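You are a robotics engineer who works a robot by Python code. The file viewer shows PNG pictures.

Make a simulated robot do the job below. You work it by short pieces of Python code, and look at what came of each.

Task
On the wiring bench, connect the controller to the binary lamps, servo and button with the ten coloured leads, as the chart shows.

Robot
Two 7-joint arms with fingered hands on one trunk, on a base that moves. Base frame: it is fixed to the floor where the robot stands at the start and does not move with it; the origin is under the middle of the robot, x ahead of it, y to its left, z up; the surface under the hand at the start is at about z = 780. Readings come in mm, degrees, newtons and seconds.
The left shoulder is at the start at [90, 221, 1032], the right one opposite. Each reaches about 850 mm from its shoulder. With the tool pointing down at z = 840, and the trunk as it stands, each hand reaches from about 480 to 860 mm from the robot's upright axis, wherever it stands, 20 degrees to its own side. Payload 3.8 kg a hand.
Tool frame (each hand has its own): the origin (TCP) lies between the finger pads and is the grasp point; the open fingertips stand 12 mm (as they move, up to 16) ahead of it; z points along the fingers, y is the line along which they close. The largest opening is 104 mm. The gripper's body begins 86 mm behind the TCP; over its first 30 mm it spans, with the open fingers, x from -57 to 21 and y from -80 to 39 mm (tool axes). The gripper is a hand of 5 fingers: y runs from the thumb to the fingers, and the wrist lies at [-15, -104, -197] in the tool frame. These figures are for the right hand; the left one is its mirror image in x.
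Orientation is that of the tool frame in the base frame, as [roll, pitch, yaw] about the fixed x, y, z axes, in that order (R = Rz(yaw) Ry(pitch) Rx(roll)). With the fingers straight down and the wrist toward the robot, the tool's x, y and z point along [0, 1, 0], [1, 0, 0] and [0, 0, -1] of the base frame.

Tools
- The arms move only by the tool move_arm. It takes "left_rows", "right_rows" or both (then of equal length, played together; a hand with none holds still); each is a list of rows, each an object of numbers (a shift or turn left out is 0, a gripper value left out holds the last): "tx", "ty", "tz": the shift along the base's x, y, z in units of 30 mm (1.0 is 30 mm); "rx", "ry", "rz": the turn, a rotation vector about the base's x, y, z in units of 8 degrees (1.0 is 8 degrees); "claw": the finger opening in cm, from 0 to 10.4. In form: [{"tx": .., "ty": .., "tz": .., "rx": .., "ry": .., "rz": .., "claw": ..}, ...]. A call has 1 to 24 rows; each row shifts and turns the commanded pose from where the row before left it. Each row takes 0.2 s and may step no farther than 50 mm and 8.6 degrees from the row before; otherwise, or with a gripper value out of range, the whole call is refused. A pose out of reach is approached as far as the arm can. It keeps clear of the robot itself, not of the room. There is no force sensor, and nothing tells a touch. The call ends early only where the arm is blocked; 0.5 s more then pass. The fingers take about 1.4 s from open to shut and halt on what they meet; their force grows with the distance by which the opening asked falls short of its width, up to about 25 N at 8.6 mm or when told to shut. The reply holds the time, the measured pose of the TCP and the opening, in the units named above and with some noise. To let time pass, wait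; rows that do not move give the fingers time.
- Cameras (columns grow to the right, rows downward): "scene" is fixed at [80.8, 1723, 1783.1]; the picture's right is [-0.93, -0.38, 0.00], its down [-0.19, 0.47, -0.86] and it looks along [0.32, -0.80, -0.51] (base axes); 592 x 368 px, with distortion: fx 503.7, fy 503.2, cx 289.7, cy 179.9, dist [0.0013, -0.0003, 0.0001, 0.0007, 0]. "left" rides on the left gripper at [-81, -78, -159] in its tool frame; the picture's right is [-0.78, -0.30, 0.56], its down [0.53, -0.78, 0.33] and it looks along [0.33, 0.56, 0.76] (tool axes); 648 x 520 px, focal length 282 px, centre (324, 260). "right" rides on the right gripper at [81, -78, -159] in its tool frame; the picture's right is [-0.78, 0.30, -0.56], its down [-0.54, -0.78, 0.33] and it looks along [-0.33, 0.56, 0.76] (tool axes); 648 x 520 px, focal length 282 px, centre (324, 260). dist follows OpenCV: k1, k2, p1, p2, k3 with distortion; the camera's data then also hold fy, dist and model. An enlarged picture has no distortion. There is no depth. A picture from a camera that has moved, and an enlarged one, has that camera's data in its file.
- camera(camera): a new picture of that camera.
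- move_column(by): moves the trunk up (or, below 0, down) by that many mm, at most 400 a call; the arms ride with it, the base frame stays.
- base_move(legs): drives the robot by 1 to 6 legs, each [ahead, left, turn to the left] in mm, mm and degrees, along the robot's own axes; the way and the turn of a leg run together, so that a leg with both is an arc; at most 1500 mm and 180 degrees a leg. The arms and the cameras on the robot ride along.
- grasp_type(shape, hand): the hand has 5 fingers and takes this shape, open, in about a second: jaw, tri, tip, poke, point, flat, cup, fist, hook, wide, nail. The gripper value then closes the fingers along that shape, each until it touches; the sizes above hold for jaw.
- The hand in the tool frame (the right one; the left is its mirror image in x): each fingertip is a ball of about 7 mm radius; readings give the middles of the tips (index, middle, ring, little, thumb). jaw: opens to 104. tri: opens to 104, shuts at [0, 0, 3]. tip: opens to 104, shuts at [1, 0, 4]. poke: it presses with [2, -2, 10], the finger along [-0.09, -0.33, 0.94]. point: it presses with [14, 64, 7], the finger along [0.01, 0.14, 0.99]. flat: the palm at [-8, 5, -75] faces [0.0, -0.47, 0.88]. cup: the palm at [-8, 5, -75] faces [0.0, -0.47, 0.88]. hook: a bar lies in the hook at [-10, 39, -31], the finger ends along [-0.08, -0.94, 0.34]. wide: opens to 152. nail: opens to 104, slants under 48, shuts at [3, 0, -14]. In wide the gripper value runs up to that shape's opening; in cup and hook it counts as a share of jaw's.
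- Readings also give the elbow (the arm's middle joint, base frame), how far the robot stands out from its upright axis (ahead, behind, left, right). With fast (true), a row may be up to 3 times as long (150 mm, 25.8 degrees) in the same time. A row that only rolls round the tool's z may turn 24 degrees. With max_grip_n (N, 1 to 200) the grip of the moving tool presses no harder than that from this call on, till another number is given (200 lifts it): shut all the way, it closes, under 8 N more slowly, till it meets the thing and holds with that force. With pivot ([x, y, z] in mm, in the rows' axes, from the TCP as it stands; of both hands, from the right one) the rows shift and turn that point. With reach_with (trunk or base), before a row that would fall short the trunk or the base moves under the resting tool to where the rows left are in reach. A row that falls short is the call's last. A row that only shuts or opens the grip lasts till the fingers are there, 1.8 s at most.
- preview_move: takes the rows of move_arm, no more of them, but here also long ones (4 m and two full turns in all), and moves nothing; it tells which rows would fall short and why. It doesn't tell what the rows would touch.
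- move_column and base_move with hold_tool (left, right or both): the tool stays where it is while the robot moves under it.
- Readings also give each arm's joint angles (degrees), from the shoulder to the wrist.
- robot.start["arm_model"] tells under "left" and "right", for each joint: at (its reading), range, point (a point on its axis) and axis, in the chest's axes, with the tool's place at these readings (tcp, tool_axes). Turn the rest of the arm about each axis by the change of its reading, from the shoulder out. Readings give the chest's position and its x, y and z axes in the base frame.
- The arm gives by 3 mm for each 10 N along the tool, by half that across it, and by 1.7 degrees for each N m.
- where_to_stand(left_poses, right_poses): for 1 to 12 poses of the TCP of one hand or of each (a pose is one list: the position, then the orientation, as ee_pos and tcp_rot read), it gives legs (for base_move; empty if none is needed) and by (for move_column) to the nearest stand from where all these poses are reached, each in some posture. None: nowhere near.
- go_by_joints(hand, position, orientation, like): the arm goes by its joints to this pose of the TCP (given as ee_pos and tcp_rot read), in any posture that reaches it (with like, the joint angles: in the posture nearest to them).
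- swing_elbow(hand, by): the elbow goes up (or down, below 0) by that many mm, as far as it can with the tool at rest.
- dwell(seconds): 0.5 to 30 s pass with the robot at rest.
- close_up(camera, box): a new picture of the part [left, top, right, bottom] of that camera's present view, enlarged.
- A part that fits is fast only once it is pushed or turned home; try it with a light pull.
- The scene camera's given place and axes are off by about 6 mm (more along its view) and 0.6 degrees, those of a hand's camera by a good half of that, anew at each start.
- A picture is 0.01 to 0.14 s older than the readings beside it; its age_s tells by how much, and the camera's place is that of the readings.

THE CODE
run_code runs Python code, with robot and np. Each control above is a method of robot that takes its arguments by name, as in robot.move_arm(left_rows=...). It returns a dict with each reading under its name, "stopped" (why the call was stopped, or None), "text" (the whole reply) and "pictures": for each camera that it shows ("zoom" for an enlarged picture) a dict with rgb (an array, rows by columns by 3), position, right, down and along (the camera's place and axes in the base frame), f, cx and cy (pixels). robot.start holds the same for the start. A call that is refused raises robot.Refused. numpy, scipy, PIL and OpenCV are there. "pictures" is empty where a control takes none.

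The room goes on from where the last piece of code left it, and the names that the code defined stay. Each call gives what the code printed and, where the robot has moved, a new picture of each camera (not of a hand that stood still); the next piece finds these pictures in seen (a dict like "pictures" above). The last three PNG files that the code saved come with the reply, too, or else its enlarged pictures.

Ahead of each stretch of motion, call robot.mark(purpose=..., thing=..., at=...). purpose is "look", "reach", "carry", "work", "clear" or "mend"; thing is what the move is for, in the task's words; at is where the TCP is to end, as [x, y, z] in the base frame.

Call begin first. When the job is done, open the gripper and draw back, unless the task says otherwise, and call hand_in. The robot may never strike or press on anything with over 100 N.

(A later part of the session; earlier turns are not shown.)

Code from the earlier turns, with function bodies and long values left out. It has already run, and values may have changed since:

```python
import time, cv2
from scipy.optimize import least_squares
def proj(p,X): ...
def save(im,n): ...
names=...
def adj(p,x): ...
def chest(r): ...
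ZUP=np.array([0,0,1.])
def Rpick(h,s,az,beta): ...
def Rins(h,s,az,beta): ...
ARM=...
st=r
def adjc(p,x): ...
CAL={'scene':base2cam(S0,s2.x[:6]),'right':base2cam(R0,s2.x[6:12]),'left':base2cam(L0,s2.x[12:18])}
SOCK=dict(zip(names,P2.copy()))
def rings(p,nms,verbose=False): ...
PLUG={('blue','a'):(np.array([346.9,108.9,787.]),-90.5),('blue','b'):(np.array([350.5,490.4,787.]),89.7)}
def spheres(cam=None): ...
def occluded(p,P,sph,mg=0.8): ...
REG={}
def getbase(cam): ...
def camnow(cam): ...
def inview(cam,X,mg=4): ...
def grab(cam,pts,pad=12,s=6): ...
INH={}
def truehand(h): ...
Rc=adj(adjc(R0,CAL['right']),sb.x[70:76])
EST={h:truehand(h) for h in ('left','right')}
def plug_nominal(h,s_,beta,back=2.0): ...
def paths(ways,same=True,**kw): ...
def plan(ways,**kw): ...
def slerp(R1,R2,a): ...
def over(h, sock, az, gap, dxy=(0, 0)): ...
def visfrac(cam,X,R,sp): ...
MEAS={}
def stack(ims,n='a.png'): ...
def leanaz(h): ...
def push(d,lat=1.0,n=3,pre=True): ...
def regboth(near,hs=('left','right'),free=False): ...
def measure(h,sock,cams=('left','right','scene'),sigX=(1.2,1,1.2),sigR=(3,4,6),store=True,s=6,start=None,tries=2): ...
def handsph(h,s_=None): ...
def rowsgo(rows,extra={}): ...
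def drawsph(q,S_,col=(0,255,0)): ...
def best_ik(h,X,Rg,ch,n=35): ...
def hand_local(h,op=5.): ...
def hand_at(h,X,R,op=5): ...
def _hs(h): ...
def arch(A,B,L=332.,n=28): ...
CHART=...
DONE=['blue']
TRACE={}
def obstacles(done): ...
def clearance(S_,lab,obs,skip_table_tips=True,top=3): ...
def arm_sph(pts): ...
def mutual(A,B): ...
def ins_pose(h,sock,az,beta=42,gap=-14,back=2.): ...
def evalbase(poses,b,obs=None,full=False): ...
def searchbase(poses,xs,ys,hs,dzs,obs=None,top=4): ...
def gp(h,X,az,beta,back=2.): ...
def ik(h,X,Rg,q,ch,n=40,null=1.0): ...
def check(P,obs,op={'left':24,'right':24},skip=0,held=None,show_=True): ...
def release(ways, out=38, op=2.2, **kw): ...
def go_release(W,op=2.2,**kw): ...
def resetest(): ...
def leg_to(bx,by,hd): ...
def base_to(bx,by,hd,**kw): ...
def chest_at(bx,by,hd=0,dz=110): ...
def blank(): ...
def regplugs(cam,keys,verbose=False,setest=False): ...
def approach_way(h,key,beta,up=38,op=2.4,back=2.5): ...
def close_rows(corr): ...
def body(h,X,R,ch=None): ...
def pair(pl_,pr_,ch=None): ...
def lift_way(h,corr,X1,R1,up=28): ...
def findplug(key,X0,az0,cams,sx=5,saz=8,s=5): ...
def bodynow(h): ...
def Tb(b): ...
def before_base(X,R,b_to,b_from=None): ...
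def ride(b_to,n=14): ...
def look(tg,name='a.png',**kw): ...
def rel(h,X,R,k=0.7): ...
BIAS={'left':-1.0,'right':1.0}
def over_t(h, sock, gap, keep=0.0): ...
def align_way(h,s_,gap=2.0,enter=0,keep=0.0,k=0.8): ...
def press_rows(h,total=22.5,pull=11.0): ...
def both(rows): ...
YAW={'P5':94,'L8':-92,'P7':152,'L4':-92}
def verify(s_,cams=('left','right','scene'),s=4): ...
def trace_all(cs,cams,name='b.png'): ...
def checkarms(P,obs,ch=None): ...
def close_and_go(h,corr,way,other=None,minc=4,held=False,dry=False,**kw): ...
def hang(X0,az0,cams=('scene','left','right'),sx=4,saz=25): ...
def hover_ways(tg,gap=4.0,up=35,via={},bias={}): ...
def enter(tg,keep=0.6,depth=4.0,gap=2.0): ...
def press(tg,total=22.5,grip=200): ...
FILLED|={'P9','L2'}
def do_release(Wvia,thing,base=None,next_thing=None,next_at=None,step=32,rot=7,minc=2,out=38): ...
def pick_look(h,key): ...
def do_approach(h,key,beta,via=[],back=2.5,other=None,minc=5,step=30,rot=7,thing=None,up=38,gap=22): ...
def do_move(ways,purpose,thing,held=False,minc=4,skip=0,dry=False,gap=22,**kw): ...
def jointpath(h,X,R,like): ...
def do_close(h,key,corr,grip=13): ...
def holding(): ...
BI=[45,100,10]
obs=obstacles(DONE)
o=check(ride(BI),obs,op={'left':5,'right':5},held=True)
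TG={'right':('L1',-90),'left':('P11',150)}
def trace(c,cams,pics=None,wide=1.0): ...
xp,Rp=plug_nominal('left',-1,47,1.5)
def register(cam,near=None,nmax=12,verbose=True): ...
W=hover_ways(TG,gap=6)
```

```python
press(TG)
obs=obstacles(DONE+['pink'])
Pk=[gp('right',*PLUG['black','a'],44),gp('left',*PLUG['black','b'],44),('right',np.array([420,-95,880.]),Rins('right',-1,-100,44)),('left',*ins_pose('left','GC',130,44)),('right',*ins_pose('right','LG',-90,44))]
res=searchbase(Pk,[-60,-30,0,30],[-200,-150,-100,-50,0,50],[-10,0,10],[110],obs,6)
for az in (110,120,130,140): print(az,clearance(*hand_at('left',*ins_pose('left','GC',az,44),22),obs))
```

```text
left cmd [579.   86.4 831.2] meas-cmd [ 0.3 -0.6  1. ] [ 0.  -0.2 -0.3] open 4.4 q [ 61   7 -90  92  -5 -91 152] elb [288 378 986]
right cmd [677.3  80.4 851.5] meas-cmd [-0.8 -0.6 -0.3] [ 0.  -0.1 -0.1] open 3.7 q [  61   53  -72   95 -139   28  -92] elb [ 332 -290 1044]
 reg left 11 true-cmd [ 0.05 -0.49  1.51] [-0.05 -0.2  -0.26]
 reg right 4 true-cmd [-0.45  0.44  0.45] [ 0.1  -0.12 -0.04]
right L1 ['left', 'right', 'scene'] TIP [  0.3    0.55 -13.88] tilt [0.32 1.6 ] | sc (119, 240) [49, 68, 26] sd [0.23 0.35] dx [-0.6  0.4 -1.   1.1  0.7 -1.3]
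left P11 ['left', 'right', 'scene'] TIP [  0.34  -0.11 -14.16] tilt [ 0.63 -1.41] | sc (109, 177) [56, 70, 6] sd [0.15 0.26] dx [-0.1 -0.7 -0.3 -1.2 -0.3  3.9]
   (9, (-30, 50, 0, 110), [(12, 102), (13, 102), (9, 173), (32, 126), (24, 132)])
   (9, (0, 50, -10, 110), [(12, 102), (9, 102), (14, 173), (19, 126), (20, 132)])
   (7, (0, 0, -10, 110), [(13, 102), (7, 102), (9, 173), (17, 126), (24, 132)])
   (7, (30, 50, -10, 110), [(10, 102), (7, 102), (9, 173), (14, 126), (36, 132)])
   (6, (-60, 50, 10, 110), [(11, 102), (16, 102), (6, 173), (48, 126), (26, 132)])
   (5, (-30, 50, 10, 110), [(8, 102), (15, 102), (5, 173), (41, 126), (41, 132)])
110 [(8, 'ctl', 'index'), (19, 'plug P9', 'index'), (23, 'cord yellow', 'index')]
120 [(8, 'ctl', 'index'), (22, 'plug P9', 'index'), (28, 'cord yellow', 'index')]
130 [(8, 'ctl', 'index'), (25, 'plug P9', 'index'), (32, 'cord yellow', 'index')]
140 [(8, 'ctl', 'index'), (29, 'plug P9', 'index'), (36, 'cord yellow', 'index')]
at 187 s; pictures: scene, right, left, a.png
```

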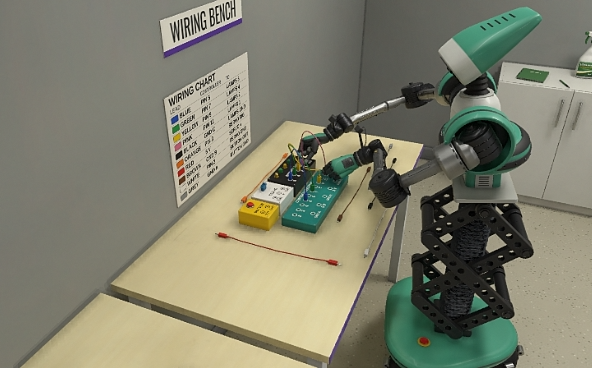

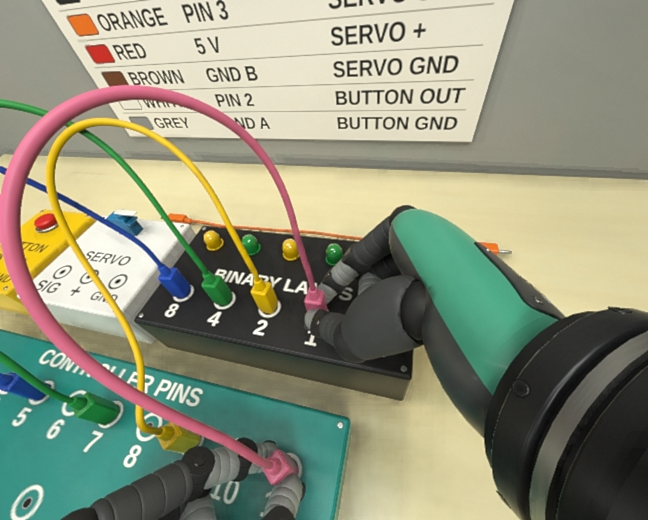

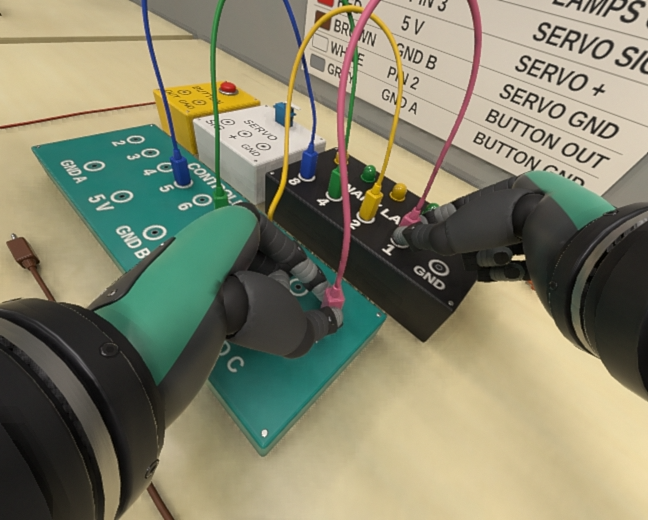

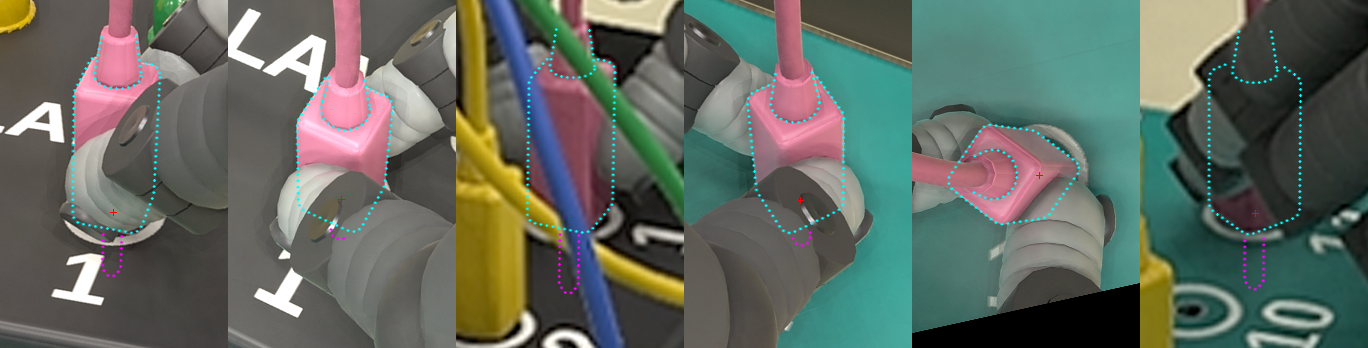

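```python
DONE.append('pink'); FILLED|={'P11','L1'}; YAW.update(P11=150,L1=-90)
LM=[SOCK[n]+[-16.5,0,0] for n in names]+[np.array([613-(360-y)*0.019,y,816.04]) for y in range(300,150,-28)]+[np.array([703-(200-y)*0.019,y,836.06]) for y in range(175,60,-27)]+[np.array([706,y,836.06]) for y in (325,297,440,410)]
def opatch(p,X,hx,hy,s=4):
    xs=X[0]+hx-np.arange(int(2*hx*s)+1)/s; ys=X[1]+hy-np.arange(int(2*hy*s)+1)/s; Y,Xg=np.meshgrid(ys,xs)
    uv=proj(p,np.stack([Xg,Y,np.full_like(Y,X[2])],-1)).astype(np.float32)
    return cv2.GaussianBlur(cv2.remap(p['rgb'],uv[...,0],uv[...,1],cv2.INTER_CUBIC).astype(np.float32).mean(2),(0,0),1.0)
TPL=[opatch(Rc,X,6.5,10) for X in LM]
def labels(p,idx):
    o={}
    for i in idx:
        im=opatch(p,LM[i],6.5+4,10+4); m=cv2.matchTemplate(im,TPL[i],cv2.TM_CCOEFF_NORMED); a,b=np.unravel_index(m.argmax(),m.shape)
        if m.max()<0.955 or not(0<a<m.shape[0]-1 and 0<b<m.shape[1]-1): continue
        da=0.5*(m[a-1,b]-m[a+1,b])/(m[a-1,b]-2*m[a,b]+m[a+1,b]); db=0.5*(m[a,b-1]-m[a,b+1])/(m[a,b-1]-2*m[a,b]+m[a,b+1])
        o[i]=proj(p,LM[i]+[4-(a+da)/4,4-(b+db)/4,0])
    return o
def register(cam,near=None,nmax=22,verbose=True):
    e=getbase(cam)
    if cam=='scene' or e['done']: return e['x']
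    Pn=np.vstack([[SOCK[n] for n in names],LM]); b=camnow(cam); nmax=max(nmax,22)
    ok=inview(cam,Pn,10)&~occluded(b,Pn,spheres(),mg=1)&np.array([n not in FILLED for n in names]+[True]*len(LM))
    ok&=(b['position'][2]-Pn[:,2])/np.linalg.norm(Pn-b['position'],axis=1)>0.2
    idx=np.where(ok)[0]
    if near is not None: idx=idx[np.argsort(np.linalg.norm(Pn[idx]-near,axis=1))][:nmax]
    if len(idx)==0: print(cam,'no rings'); return e['x']
    p=grab(cam,Pn[idx],pad=13,s=4); o=rings(p,[names[i] for i in idx if i<25]); o2=labels(p,[i-25 for i in idx if i>=25])
    if not o and not o2: print(cam,'no rings found'); return e['x']
    q0=adjc(p['raw'],CAL[cam]); P3=np.array([SOCK[n] for n in o]+[LM[i] for i in o2]); uv=np.array(list(o.values())+list(o2.values())); sg=np.array([0.12]*len(o)+[0.25]*len(o2))[:,None]
    def f(x): return np.r_[((proj(adj(q0,x),P3)-uv)/sg).ravel(),x/[1,1,1,.08,.08,.08]]
    so=least_squares(f,np.zeros(6),loss='soft_l1',f_scale=2); e['x']=so.x; e['done']=True; e['obs']=list(o)+list(o2); r_=so.fun[:-6].reshape(-1,2)*sg; e['rms']=np.std(r_)
    if verbose or e['rms']>0.35: print(' reg',cam,len(o),len(o2),so.x,'rms',round(e['rms'],2),'label mean',r_[len(o):].mean(0) if o2 else '')
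    return so.x
for h in ('left','right'):
    print(REG[h]['x']); REG[h]['done']=False; REG[h]['x']=np.zeros(6); register(h,near=[630,85,826])
save(np.hstack([verify(s_,('left','right')) for s_ in ('P5','L8','L4','L2')]),'a.png')
```

```text
[-0.73  1.05  0.12 -0.09 -0.05  0.07]
 reg left 5 11 [-0.86  1.2   0.09 -0.1  -0.07  0.05] rms 0.06 label mean [0.   0.02]
[ 0.32  1.05 -0.1   0.07 -0.06  0.03]
 reg right 1 8 [ 0.07  0.98  0.34  0.02 -0.04 -0.02] rms 0.06 label mean [-0.01  0.01]
P5 ['left'] tip [ -0.3  -0.4 -14.2] tilt [-0.9 -0.8] yaw 91 (94, 129)
L8 ['left', 'right'] tip [ -0.3  -0.3 -14. ] tilt [-0.9  0. ] yaw -83 (169, 242)
L4 ['left', 'right'] tip [ -0.2  -0.2 -14.1] tilt [-0.2 -0.4] yaw -89 (122, 232)
L2 ['left', 'right'] tip [ -0.3  -0.  -13.8] tilt [-1.3  0.6] yaw -95 (162, 228)
at 187 s; pictures: a.png
```

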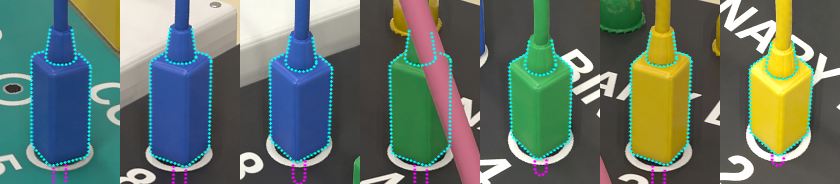

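```python
def press_rows(h,total=23.0,pull=11.0):
    t,_=truehand(h); lag=max(0,(t-EST[h][0])[2]-BIAS.get(h,0)); dz=total+MEAS[h]['d'][2]-lag
    tl=MEAS[h]['R'][:2,2]*26*0.7; n=int(np.ceil(dz/3.5))
    rows=[{'tx':float(tl[0]/30),'ty':float(tl[1]/30),'tz':float(-dz/n/30)}]+[{'tz':float(-dz/n/30)}]*(n-1)+[{'tx':0.0}]*2
    return rows+[{'tz':pull/60}]*2+[{'tx':0.0},{'tz':-3.8/30}]
BK=[-25,65,0]
RL=EST['left'][1]; RR_=EST['right'][1]
Xl,Rl=before_base([420,300,930],slerp(RL,Rpick('left',-1,89,44),0.5),BK); Xr,Rr=before_base([390,-190,890],slerp(RR_,Rpick('right',-1,-91,44),0.7),BK); print(Xl,Xr)
do_release({'left':[([495,170,925],slerp(RL,Rl,0.35)),(Xl,Rl)],'right':[([640,-30,925],slerp(RR_,Rr,0.1)),(Xr,Rr)]},'pink lead',BK,'black lead, right plug',[364,-183,830])
```

```text
[446.84 415.42 930.  ] [499.83 -72.63 890.  ]
clear(15 rows): right/index plug L1 12@1; left/index plug P11 13@1; left/index cord pink 17@1; right/thumb cord pink 17@1; left/little ctl 22@1; right/thumb lmp 23@1; left/index cord yellow 27@2
arms: {'gap': (54, 0), 'obs': ((89, 'cord pink', 'j6'), 'right', 0), 'mg': (3, 'left', 6), 'err': (np.float64(0.0), 'right', 14)}
left cmd [446.8 415.4 930. ] meas-cmd [-0.1  0.6  0.7] [-0.  -0.  -0.2] open 24.5 q [ 75  67 -81 139  24 -97  97] elb [ 137  605 1105]
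right cmd [499.8 -72.6 890. ] meas-cmd [-0.8 -0.6 -1.7] [-0.1  0.2  0.3] open 20.8 q [  70   72  -79  139 -149   89 -116] elb [ 284 -351 1108]
clear(14 rows): left/index table 99@0; right/index table 99@0; left/index ctl 114@0; right/palm cord pink 118@0; right/index ctl 135@0; left/index cord blue 140@11; hands/  185@0
base [-29.4, 54.6, 0.8] L [420. 301. 929.] R [ 391. -191.  889.] t 193.5
at 194 s; pictures: scene, right, left, a.png
```

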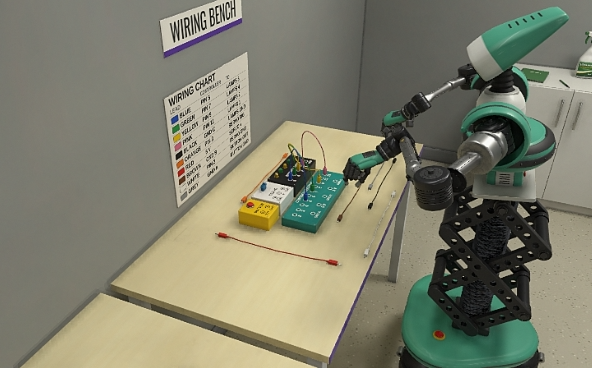

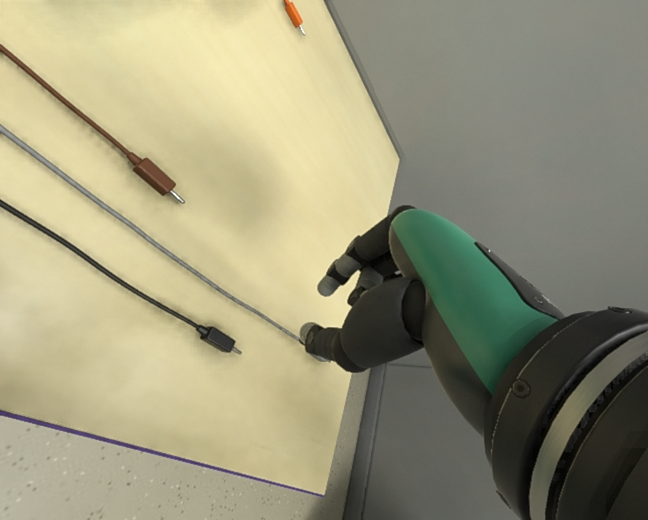

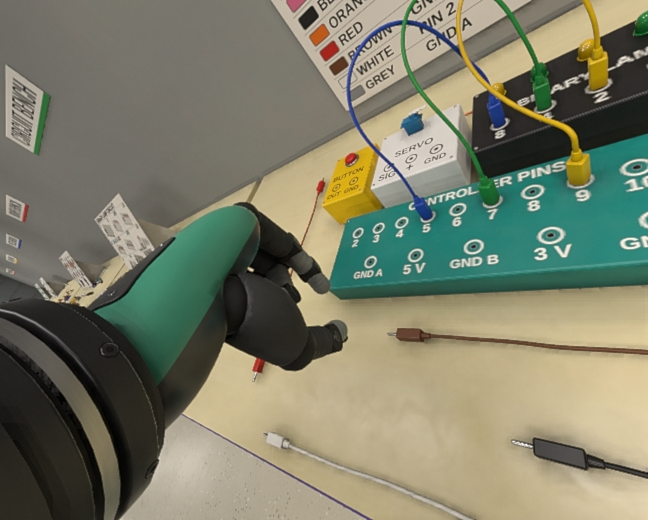

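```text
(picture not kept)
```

```python
regboth([560,230,816],hs=('left',)); EST['left']=truehand('left')
regplugs('right',[('black','a'),('brown','a'),('orange','a')],True,True)
trace_all(['pink','yellow'],['left','scene'])
print(verify('P9',('left',)).shape)
corr=do_approach('right',('black','a'),44,step=25,rot=6)
```

```text
reg left 18 true-cmd [0.18 0.95 0.58] [-0.04 -0.04  0.06]
   ('black', 'a') [ 0.17 -0.81 -0.58] (101, 122) 0.028
   ('brown', 'a') [ 0.24 -0.99 -0.93] (109, 142) 0.037
   ('orange', 'a') [-4.28 -0.44  1.18] (107, 118) 0.021
 regp right 3 res 0.11 true-cmd [-0.3   1.57  0.62] [-0.01  0.   -0.07]
pink cost 382 top [ 636.  117. 1002.]
yellow cost 182 top [695. 186. 973.]
P9 ['left'] tip [ -1.5   0.  -12.5] tilt [ 1.4 -0.6] yaw 149 (92, 123)
(184, 120, 3)
clear(10 rows): right/middle table 29@9; hands/  183@1; right/palm ctl 190@8; right/palm plug P11 259@7; right/palm cord pink 278@2
arms: {'gap': (175, 4), 'obs': ((103, 'table', 'j6'), 'right', 9), 'mg': (5, 'right', 0), 'err': (np.float64(0.0), 'right', 9)}
right cmd [ 364.1 -182.8  791.8] meas-cmd [ 1.9 -1.4 -1.4] [-0.  -0.1  0.2] open 22.3 q [  83   44 -119  124 -161  108 -102] elb [ 244 -345 1087]
right ('black', 'a') ball-plug: up 2.2 side 0.3 back 2.6 sc (73, 88) dx [ 1.   1.7  0.8 -0.2  0.2 -0.7]
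corr [-0.34 -0.11 -0.66]
at 196 s; pictures: scene, right, b.png, a.png
```

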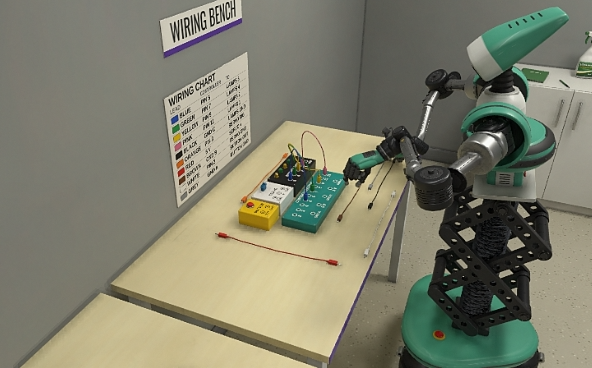

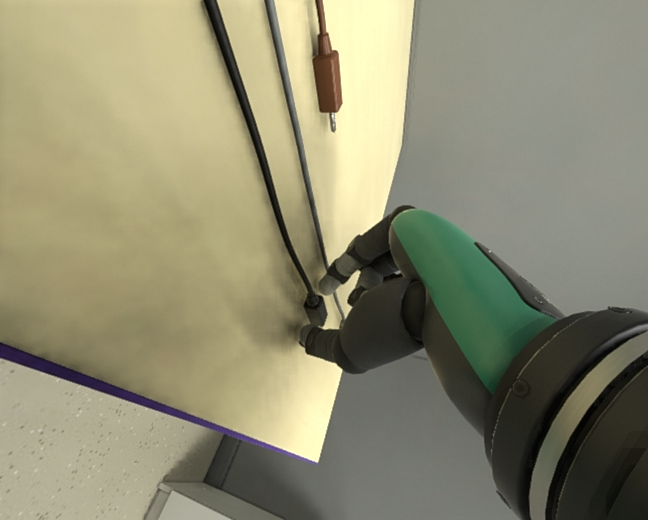

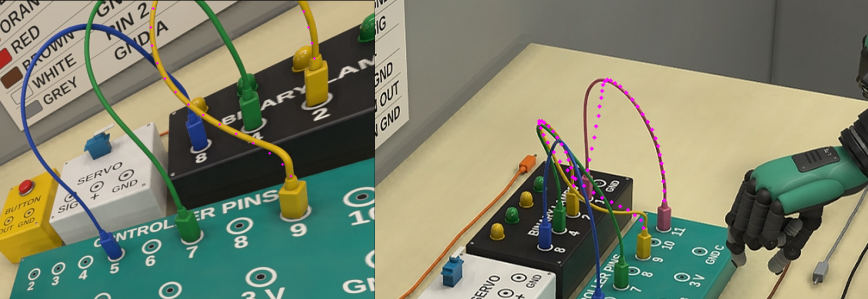

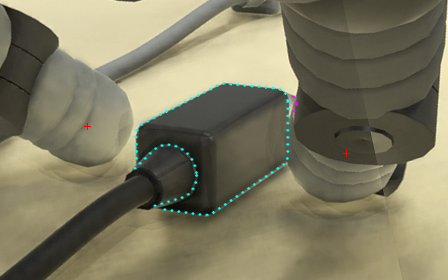

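```python
import inspect
blank()
```

```text
at 196 s; pictures: a.png
```

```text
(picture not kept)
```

```python
blank()
```

```text
at 196 s; pictures: a.png
```

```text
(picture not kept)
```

```python
robot.mark(purpose='reach',thing='black lead plug',at=(EST['right'][0]+corr).tolist())
ok=do_close('right',('black','a'),corr); print(ok)
```

```text
right cmd [ 363.7 -182.9  791.1] meas-cmd [ 1.5 -0.9 -0.7] [-0.  -0.1  0.3] open 2.8 q [  85   43 -121  124 -160  108 -101] elb [ 245 -342 1089]
held? tips [ 0.  12.1  4.4] [ -0.1 -12.7   4.3] sc (59, 74) dx [ 0.7  0.  -0.3  0.8  0.2 -1.1]
True
at 197 s; pictures: scene, right, a.png
```

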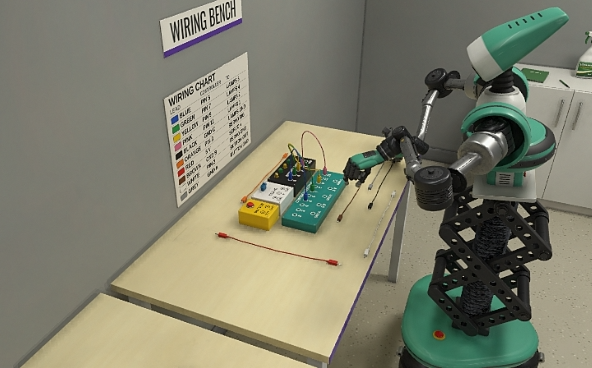

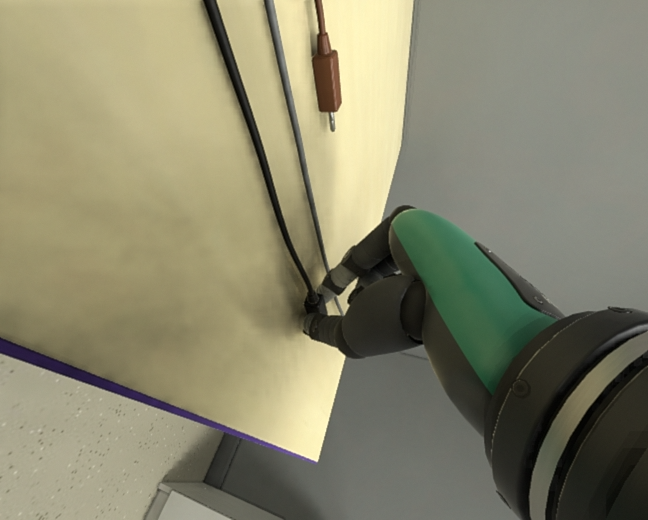

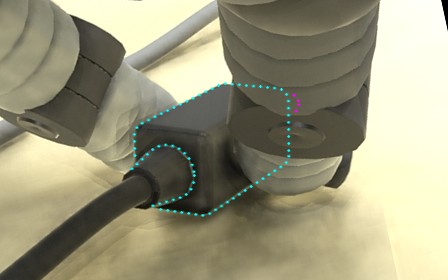

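```python
X0,az0=PLUG[('black','b')]; print(X0,az0, EST['left'][0])
im=findplug(('black','b'),X0,az0,('left','scene','right'))
save(im,'a.png')
ways={'left':approach_way('left',('black','b'),44),'right':lift_way('right',np.zeros(3),[420,-95,880],Rins('right',-1,-100,44))}
obs=obstacles(DONE); P=paths(ways,step=30,rot=7); o=check(P,obs,op={'left':24,'right':24}); w=checkarms(P,obs)
print([l for l in robot.preview_move(**plan(ways,step=30,rot=7))['text'].split('\n') if 'short' in l])
```

```text
[372.75 193.85 786.8 ] 89.00216829027002 [419.82 301.76 930.05]
('black', 'b') ['left', 'scene'] [372.9  193.23 786.53] 88.5 sc (158, 232) [133, 52] dx [ 0.4 -0.2 -0.6  0.5 -1.4 -3.1]
clear(16 rows): left/middle table 29@15; right/middle table 34@0; hands/  43@6; left/index ctl 86@12; left/index cord blue 143@0; left/index cord green 158@4; left/index plug P7 158@5
arms: {'gap': (43, 6), 'obs': ((103, 'table', 'j6'), 'left', 15), 'mg': (5, 'left', 0), 'err': (np.float64(0.0), 'right', 15)}
[]
at 197 s; pictures: scene, a.png
```

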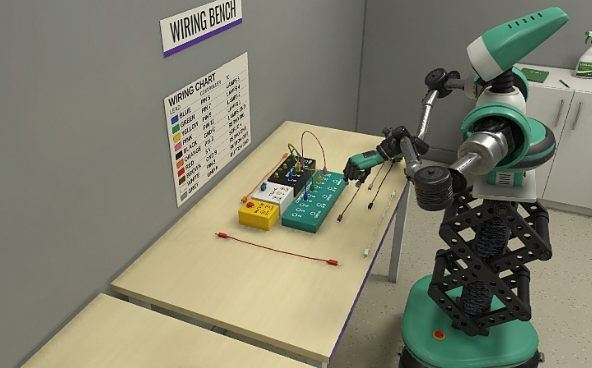

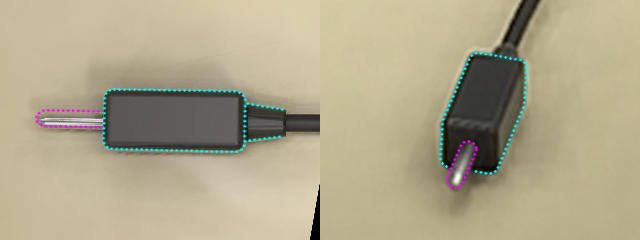

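```python
aw=approach_way('left',('black','b'),44)
r=do_move({'left':[aw[0]],'right':lift_way('right',np.zeros(3),[420,-95,880],Rins('right',-1,-100,44))},'reach','black lead plug',step=30,rot=7)
print(r is not None)
X0,az0=PLUG[('black','b')]
im=findplug(('black','b'),X0,az0,('left','scene'))
save(im,'a.png'); f=np.array(st['right_fingertips']); print(f[0],f[4])
```

```text
clear(16 rows): right/middle table 34@0; left/middle table 66@15; hands/  72@7; left/index ctl 95@11; left/index cord blue 149@0; left/index cord green 162@6; left/index plug P7 164@9
arms: {'gap': (72, 7), 'obs': ((111, 'table', 'j6'), 'right', 0), 'mg': (5, 'left', 0), 'err': (np.float64(0.0), 'right', 15)}
left cmd [372.8 188.1 828.8] meas-cmd [ 1.  -2.7 -0.6] [0.2 0.1 0. ] open 26.2 q [  88   20 -115  116   35 -116   81] elb [ 294  362 1105]
right cmd [420. -95. 880.] meas-cmd [0.3 1.  0.2] [ 0.1 -0.1 -0.1] open 3.6 q [  84   83 -106  131 -158   23  -66] elb [  86 -450 1136]
True
('black', 'b') ['left', 'scene'] [374.26 206.34 786.59] 98.6 sc (112, 192) [93, 30] dx [  0.3  -1.   13.1 -10.1   4.5  -2. ]
[ 1.7 10.   4.5] [ -0.2 -12.4   3.4]
at 201 s; pictures: scene, right, left, a.png
```

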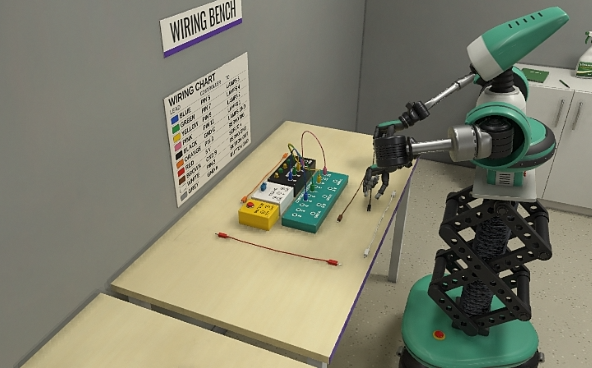

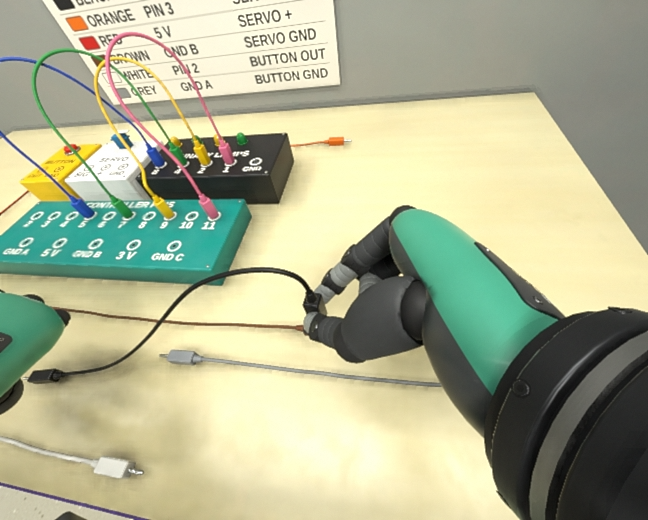

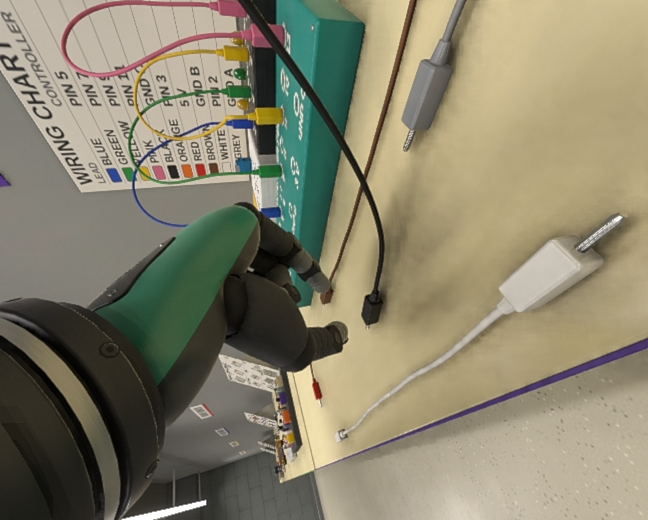

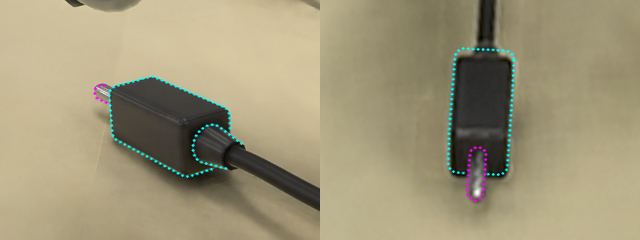

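```python
X0,az0=PLUG[('black','b')]
im=findplug(('black','b'),X0,az0,('left','scene','right'),sx=2,saz=4)
save(im,'b.png')
corr=do_approach('left',('black','b'),44,up=24)
```

```text
('black', 'b') ['left', 'scene', 'right'] [374.09 205.91 786.46] 98.4 sc (124, 301) [90, 35, 20] dx [ 0.4  0.2 -0.4  0.1  3.7 -1.2]
clear(7 rows): left/middle table 29@6; left/index ctl 78@5; hands/  102@2; left/index plug P9 155@4
arms: {'gap': (103, 2), 'obs': ((101, 'table', 'j6'), 'left', 6), 'mg': (4, 'left', 0), 'err': (np.float64(0.0), 'left', 6)}
left cmd [374.8 200.9 791.8] meas-cmd [-0.7 -1.6 -0.3] [ 0.2  0.1 -0.1] open 26.2 q [  89   16 -120  107   44 -112   91] elb [ 303  339 1104]
left ('black', 'b') ball-plug: up 2.1 side -0.6 back 3.7 sc (66, 86) dx [ 1.   1.   2.  -0.3  0.3  0.6]
corr [-0.73  1.08 -0.62]
at 203 s; pictures: scene, left, b.png, a.png
```

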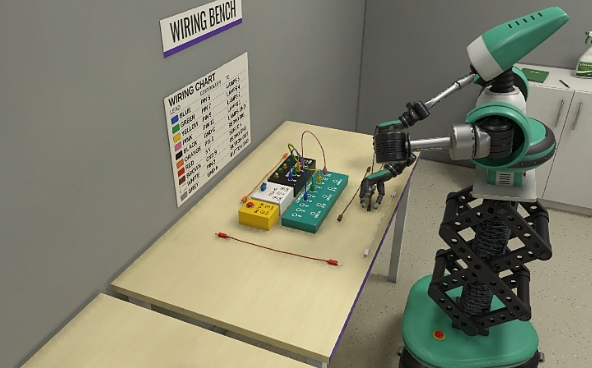

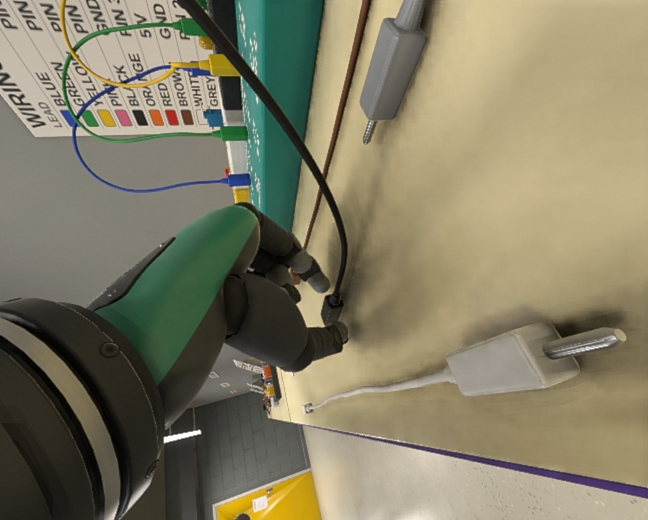

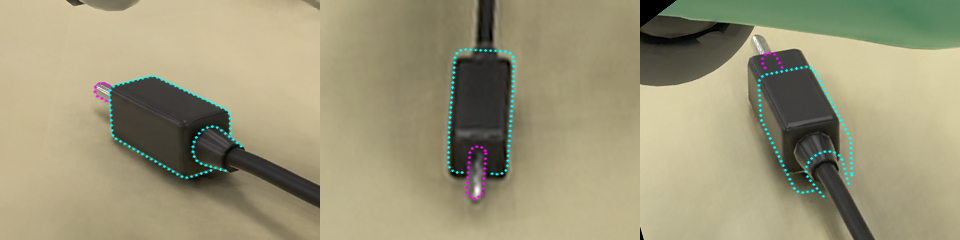

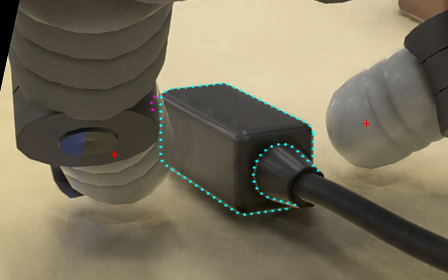

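```python
ok=do_close('left',('black','b'),corr); print(ok)
TG={'right':('LG',-90),'left':('GC',130)}
X,R=EST['left']
Xl,Rl=over('left','GC',130,6); Xr,Rr=over('right','LG',-90,6); print(Xl,Xr)
via={'left':lift_way('left',np.zeros(3),[430,170,880],slerp(R,Rl,0.7)),'right':[(np.array([520,-70,900.]),slerp(EST['right'][1],Rr,0.5))]}
W=hover_ways(TG,gap=6,via=via)
do_move(W,'carry','black lead',held=True,dry=True,step=28,rot=7)
```

```text
left cmd [374.1 202.  791.2] meas-cmd [-0.3 -1.4  0.4] [ 0.2  0.2 -0.3] open 9.7 q [  89   16 -121  108   44 -112   91] elb [ 298  341 1104]
held? tips [-0.5  9.8  4.2] [ -0.9 -11.6   2.4] sc (55, 70) dx [-0.1  1.6  0.7  1.7  1.5  4. ]
True
[529.66 122.29 855.07] [677.45  40.77 874.08]
clear(21 rows): span/  3@0; left plug/plug table 5@0; left plug/plug ctl 5@20; right plug/plug lmp 5@20; right plug/plug plug L1 26@18; right/thumb lmp 28@20; left/index ctl 29@20
arms: {'gap': (110, 0), 'obs': ((108, 'table', 'j6'), 'left', 0), 'mg': (8, 'left', 0), 'err': (np.float64(0.0), 'right', 20)}
[]
at 204 s; pictures: scene, left, a.png
```

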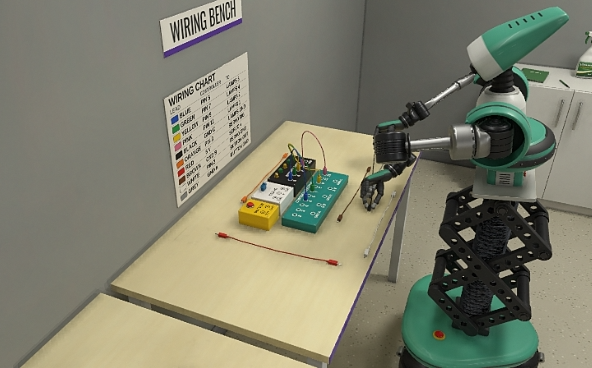

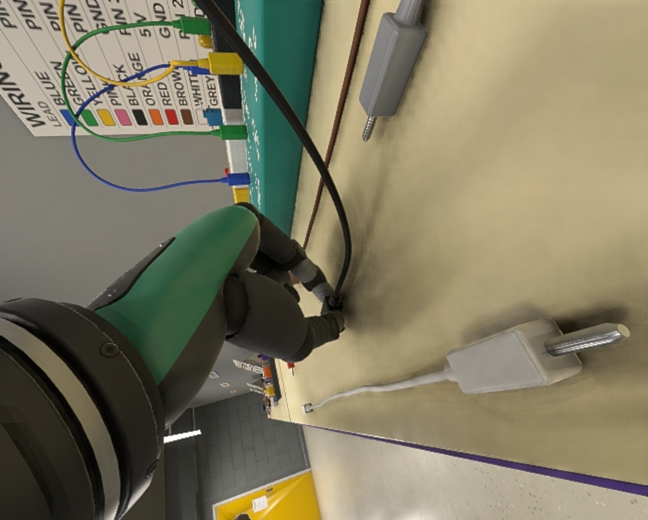

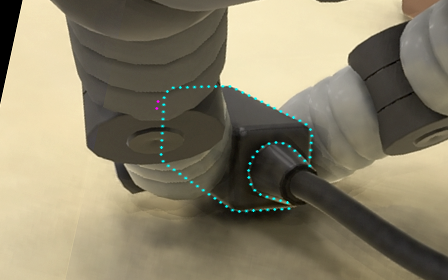

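```python
r=do_move(W,'carry','black lead',held=True,step=28,rot=7)
if r is not None and holding(): look(TG,sigX=(2,2,2),sigR=(8,8,10))
```

```text
clear(21 rows): span/  3@0; left plug/plug table 5@0; left plug/plug ctl 5@20; right plug/plug lmp 5@20; right plug/plug plug L1 26@18; right/thumb lmp 28@20; left/index ctl 29@20
arms: {'gap': (110, 0), 'obs': ((108, 'table', 'j6'), 'left', 0), 'mg': (8, 'left', 0), 'err': (np.float64(0.0), 'right', 20)}
left cmd [529.7 122.3 855.1] meas-cmd [-1.5 -2.  -1.1] [ 0.1 -0.   0. ] open 9.4 q [  81   40 -101  112   15  -70  152] elb [ 249  450 1087]
right cmd [677.5  40.8 874.1] meas-cmd [ 0.5 -0.7  0.3] [ 0.2  0.2 -0.2] open 4.3 q [  87   25 -100   58  -73   18 -143] elb [ 293 -259 1104]
tip gaps {'left': 22.4, 'right': 23.2}
 reg left 11 true-cmd [-0.56 -2.37 -0.43] [ 0.03 -0.1  -0.06]
 reg right 15 true-cmd [0.28 0.07 1.51] [ 0.21  0.2  -0.2 ]
right LG ['left', 'right', 'scene'] TIP [-0.08  0.47  8.12] tilt [-1.02  0.07] | sc (166, 271) [60, 62, 72] sd [0.18 0.14] dx [ 0.4  0.1 -0.6  0.8 -0.1 -1.8]
left GC ['left'] TIP [-4.14 -4.85  5.29] tilt [-7.08 -4.18] | sc (49, 69) [54] sd [0.95 2.06] dx [ 0.2  0.4  0.6 -8.2 -1.4 -0.5]
at 209 s; pictures: scene, right, left, a.png
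```

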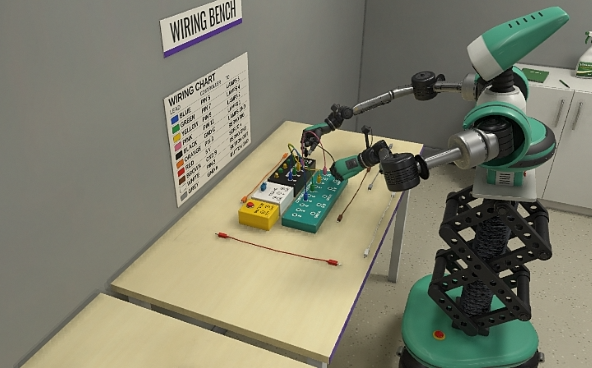

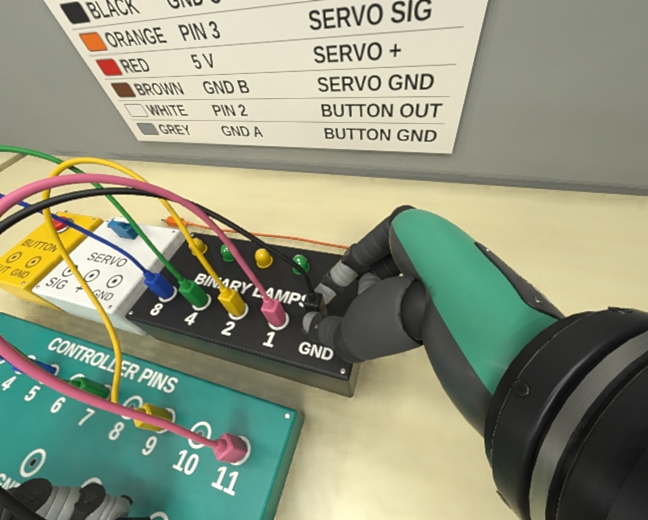

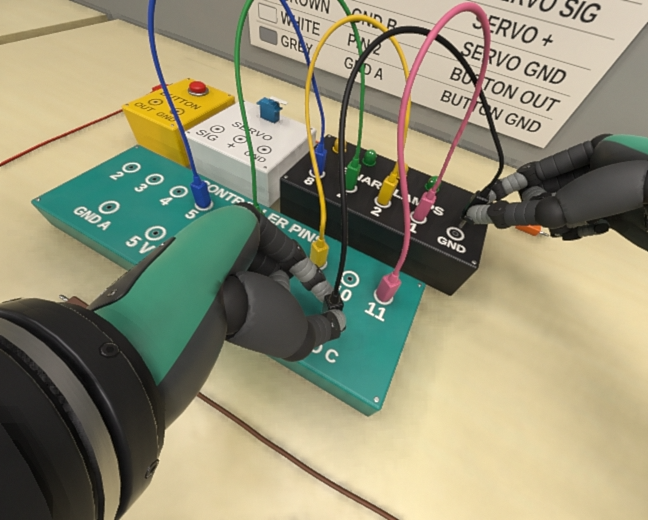

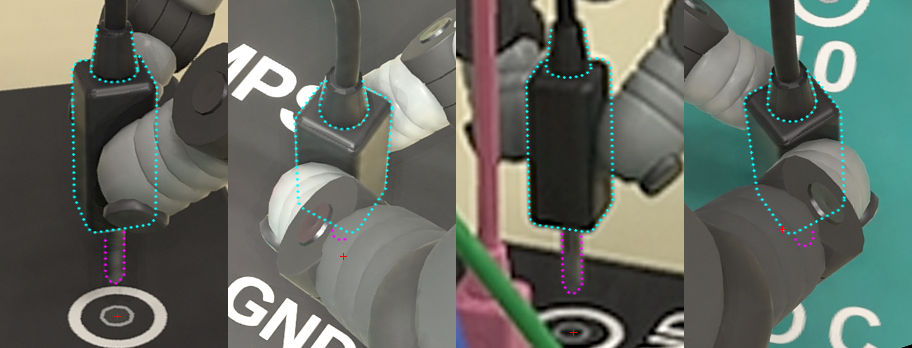

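```python
blank()
```

```text
at 209 s; pictures: a.png
```

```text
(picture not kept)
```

```python
def camfor(h,X,R):
    b=camnow(h); t,R0=truehand(h); M=R@R0.T
    return dict(b,position=X+M@(b['position']-t),right=M@b['right'],down=M@b['down'],along=M@b['along'])
def visfor(b,X,R,sp):
    P=X+np.outer(np.linspace(-20,28,9),R[:,2]); uv=proj(b,P)
    Q=np.vstack([P[:6]+R[:,0]*a*6+R[:,1]*c*6 for a in(-1,1) for c in(-1,1)]+[P])
    return uv[[0,-1]].round().astype(int).tolist(), round(1-occluded(b,Q,sp,0).mean(),2), (~occluded(b,P[-3:],sp,0)).tolist()
sp=handsph('left')
for az in (-60,-70,-80,-90,-100,-110,-120):
    X,R=over('right','LG',az,3); b=camfor('right',X,R)
    print(az,b['position'].round(),visfor(b,MEAS['left']['X'],MEAS['left']['R'],sp), clearance(*hand_at('right',X,R,6),obstacles(DONE)))
blank()
```

```text
-60 [ 625.  -47. 1042.] ([[79, 394], [122, 420]], np.float64(0.91), [True, True, True]) [(25, 'lmp', 'thumb'), (25, 'plug L1', 'index'), (30, 'cord pink', 'index')]
-70 [ 609.  -36. 1042.] ([[72, 441], [121, 462]], np.float64(0.91), [True, True, True]) [(25, 'lmp', 'thumb'), (27, 'plug L1', 'index'), (32, 'cord pink', 'index')]
-80 [ 596.  -23. 1042.] ([[74, 493], [129, 507]], np.float64(0.91), [True, True, True]) [(25, 'lmp', 'thumb'), (29, 'plug L1', 'index'), (34, 'cord pink', 'index')]
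-90 [ 586.   -8. 1042.] ([[87, 548], [146, 553]], np.float64(0.91), [True, True, True]) [(25, 'lmp', 'thumb'), (30, 'plug L1', 'thumb'), (35, 'cord pink', 'thumb')]
-100 [ 578.    9. 1042.] ([[115, 605], [176, 597]], np.float64(0.91), [True, True, True]) [(25, 'lmp', 'thumb'), (29, 'plug L1', 'thumb'), (33, 'cord pink', 'thumb')]
-110 [ 573.   27. 1042.] ([[160, 657], [217, 634]], np.float64(0.91), [True, True, True]) [(25, 'lmp', 'thumb'), (27, 'plug L1', 'thumb'), (31, 'cord pink', 'thumb')]
-120 [ 571.   45. 1042.] ([[222, 697], [269, 661]], np.float64(0.91), [True, True, True]) [(25, 'lmp', 'thumb'), (25, 'plug L1', 'thumb'), (29, 'cord pink', 'thumb')]
at 209 s; pictures: a.png
```

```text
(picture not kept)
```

```python
TG={'right':('LG',-72),'left':('GC',130)}
Xr,Rr=rel('right',*over('right','LG',-72,4.0),k=1.0)
Xl,Rl=rel('left',*over_t('left','GC',4.0,0.5),k=0.8)
print(Xr-EST['right'][0],Xl-EST['left'][0])
W={'right':[(Xr,Rr)],'left':[(Xl,Rl)]}
r=do_move(W,'carry','black lead plugs over GND C and LAMPS GND',held=True,minc=2,step=3,rot=5)
if r is not None and holding(): look(TG,sigX=(1.5,1.5,1.5),sigR=(6,6,8))
```

```text
[ 0.94 -0.34 -4.12] [ 1.96  3.16 -1.08]
clear(5 rows): right plug/plug lmp 1@4; left plug/plug ctl 3@3; right/thumb lmp 24@4; right plug/plug plug L1 25@0; right/index plug L1 27@3; left/thumb ctl 28@3; cord/cord cord pink 30@0
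arms: {'gap': (132, 0), 'obs': ((144, 'table', 'j6'), 'left', 4), 'mg': (0, 'right', 2), 'err': (np.float64(66.9), 'right', 4)}
NOT MOVED
at 209 s; pictures: none, as the robot has not moved
```

```python
print(st['right_joint angles'], ARM['right'].keys())
print(robot.start['arm_model']['right'] if False else [ (j['range']) for j in robot.start['arm_model']['right']['joints']] if 'joints' in robot.start['arm_model']['right'] else robot.start['arm_model']['right'].keys())
for az in (-72,-76,-80):
    Xr,Rr=rel('right',*over('right','LG',az,4.0),k=1.0)
    t_=robot.preview_move(**plan({'right':[(Xr,Rr)]},step=3,rot=5))['text']; print(az,t_[:400])
    q,err,mg,pts=ik('right',Xr,Rr,np.array(st['right_joint angles'],float),chest(st),n=30,null=0.3); print(q.round(),err,mg)
blank()
```

```text
[86.7, 25.3, -99.8, 58.3, -73.2, 18.2, -143.0] dict_keys(['a', 'p', 'q0', 'lim', 'tcp', 'T'])
dict_keys(['at', 'range', 'point', 'axis', 'slides', 'tcp', 'tool_axes'])
-72 right hand would fall short: row 4 (row 4: joint 7 at its end (1 is at the shoulder); short by 1.0 mm and 4.0 degrees; another posture of the arm reaches the last pose; with reach_with the robot looks for a place from which the rows are in reach)
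right fingertips at the last pose, as now bent (base frame): [[688.0, 47.0, 868.0], [687.0, -6.0, 907.0], [689.0, -23.0, 900.0], [692.0, -34.0, 895.0], [
[  72.   10.  -50.   30.  -83.   49. -172.] 67.18698486557969 0.0
-76 every row is in reach
right fingertips at the last pose, as now bent (base frame): [[688.0, 46.0, 868.0], [684.0, -7.0, 907.0], [684.0, -23.0, 900.0], [687.0, -35.0, 895.0], [666.0, 40.0, 868.0]]
[  71.   16.  -60.   41.  -80.   41. -172.] 23.574817626034687 0.0
-80 every row is in reach
right fingertips at the last pose, as now bent (base frame): [[688.0, 45.0, 868.0], [680.0, -7.0, 907.0], [679.0, -24.0, 900.0], [681.0, -36.0, 895.0], [665.0, 41.0, 868.0]]
[  75.   21.  -74.   48.  -74.   33. -169.] 4.497819704101482e-12 3.42028996142173
at 209 s; pictures: scene, a.png
```

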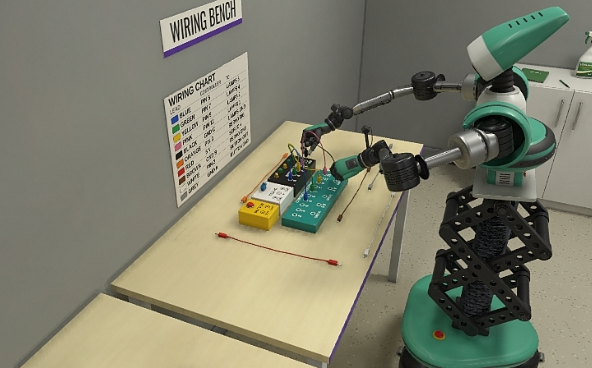

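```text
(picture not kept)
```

```python
TGR={'right':('LG',-90)}
enter(TGR,keep=0.5,depth=3.5)
```

```text
right cmd [677.3  40.3 862.6] meas-cmd [ 0.1 -0.6  1.1] [ 0.1  0.  -0.3] open 4.3 q [  85   25 -100   58  -74   17 -144] elb [ 290 -258 1098]
 reg left 10 true-cmd [-0.5  -2.4  -0.46] [ 0.06 -0.1  -0.05]
 reg right 14 true-cmd [-0.36  0.17  2.  ] [ 0.03  0.01 -0.21]
right LG ['left', 'right', 'scene'] TIP [ 0.03 -0.01 -2.8 ] tilt [0.78 0.05] | sc (138, 271) [66, 60, 44] sd [0.17 0.24] dx [-0.1 -0.  -0.1 -1.1  0.2  0. ]
at 211 s; pictures: scene, right, a.png
```

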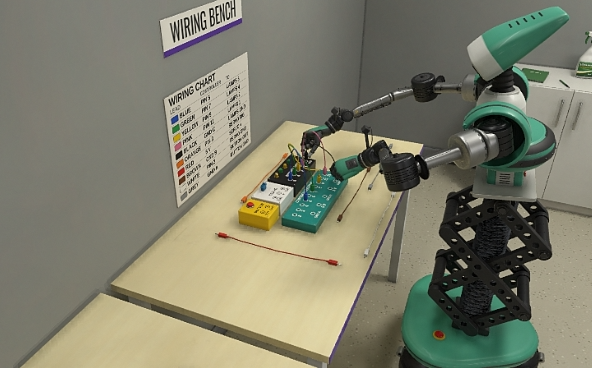

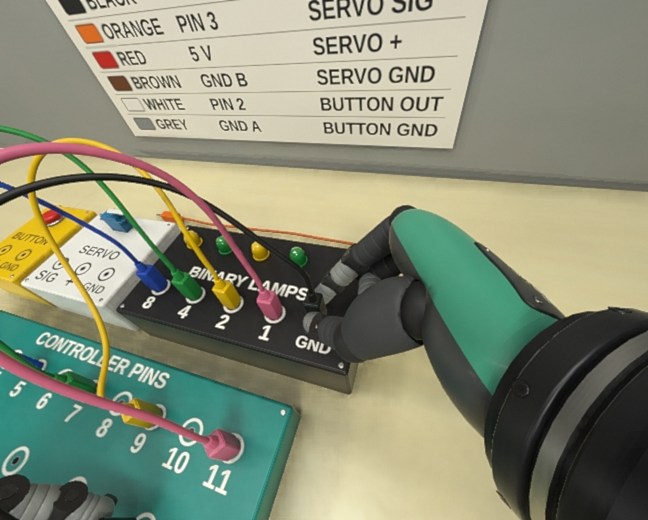

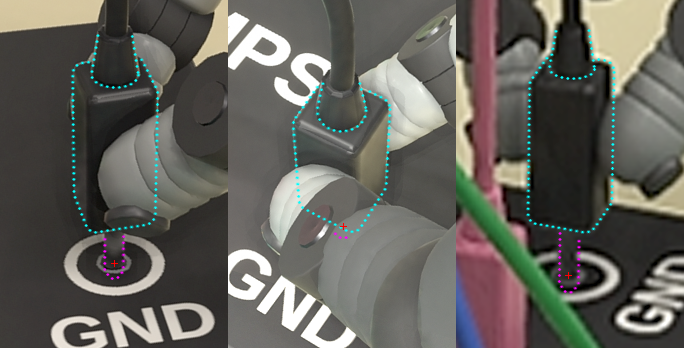

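```python
press(TGR)
```

```text
right cmd [677.5  40.3 850.6] meas-cmd [ 0.5 -0.6  2.4] [ 0.  -0.  -0.2] open 2.4 q [  83   24  -98   56  -73   17 -147] elb [ 290 -252 1085]
 reg left 11 true-cmd [-0.66 -2.19 -0.09] [ 0.03 -0.12 -0.08]
 reg right 17 true-cmd [-0.09  0.37  2.24] [ 0.05 -0.04 -0.22]
right LG ['left', 'right', 'scene'] TIP [ -0.17   0.03 -14.23] tilt [-0.41 -0.15] | sc (151, 269) [65, 66, 48] sd [0.2  0.25] dx [-0.1 -0.1 -0.3  1.2 -0.2  2. ]
at 214 s; pictures: scene, right, a.png
```

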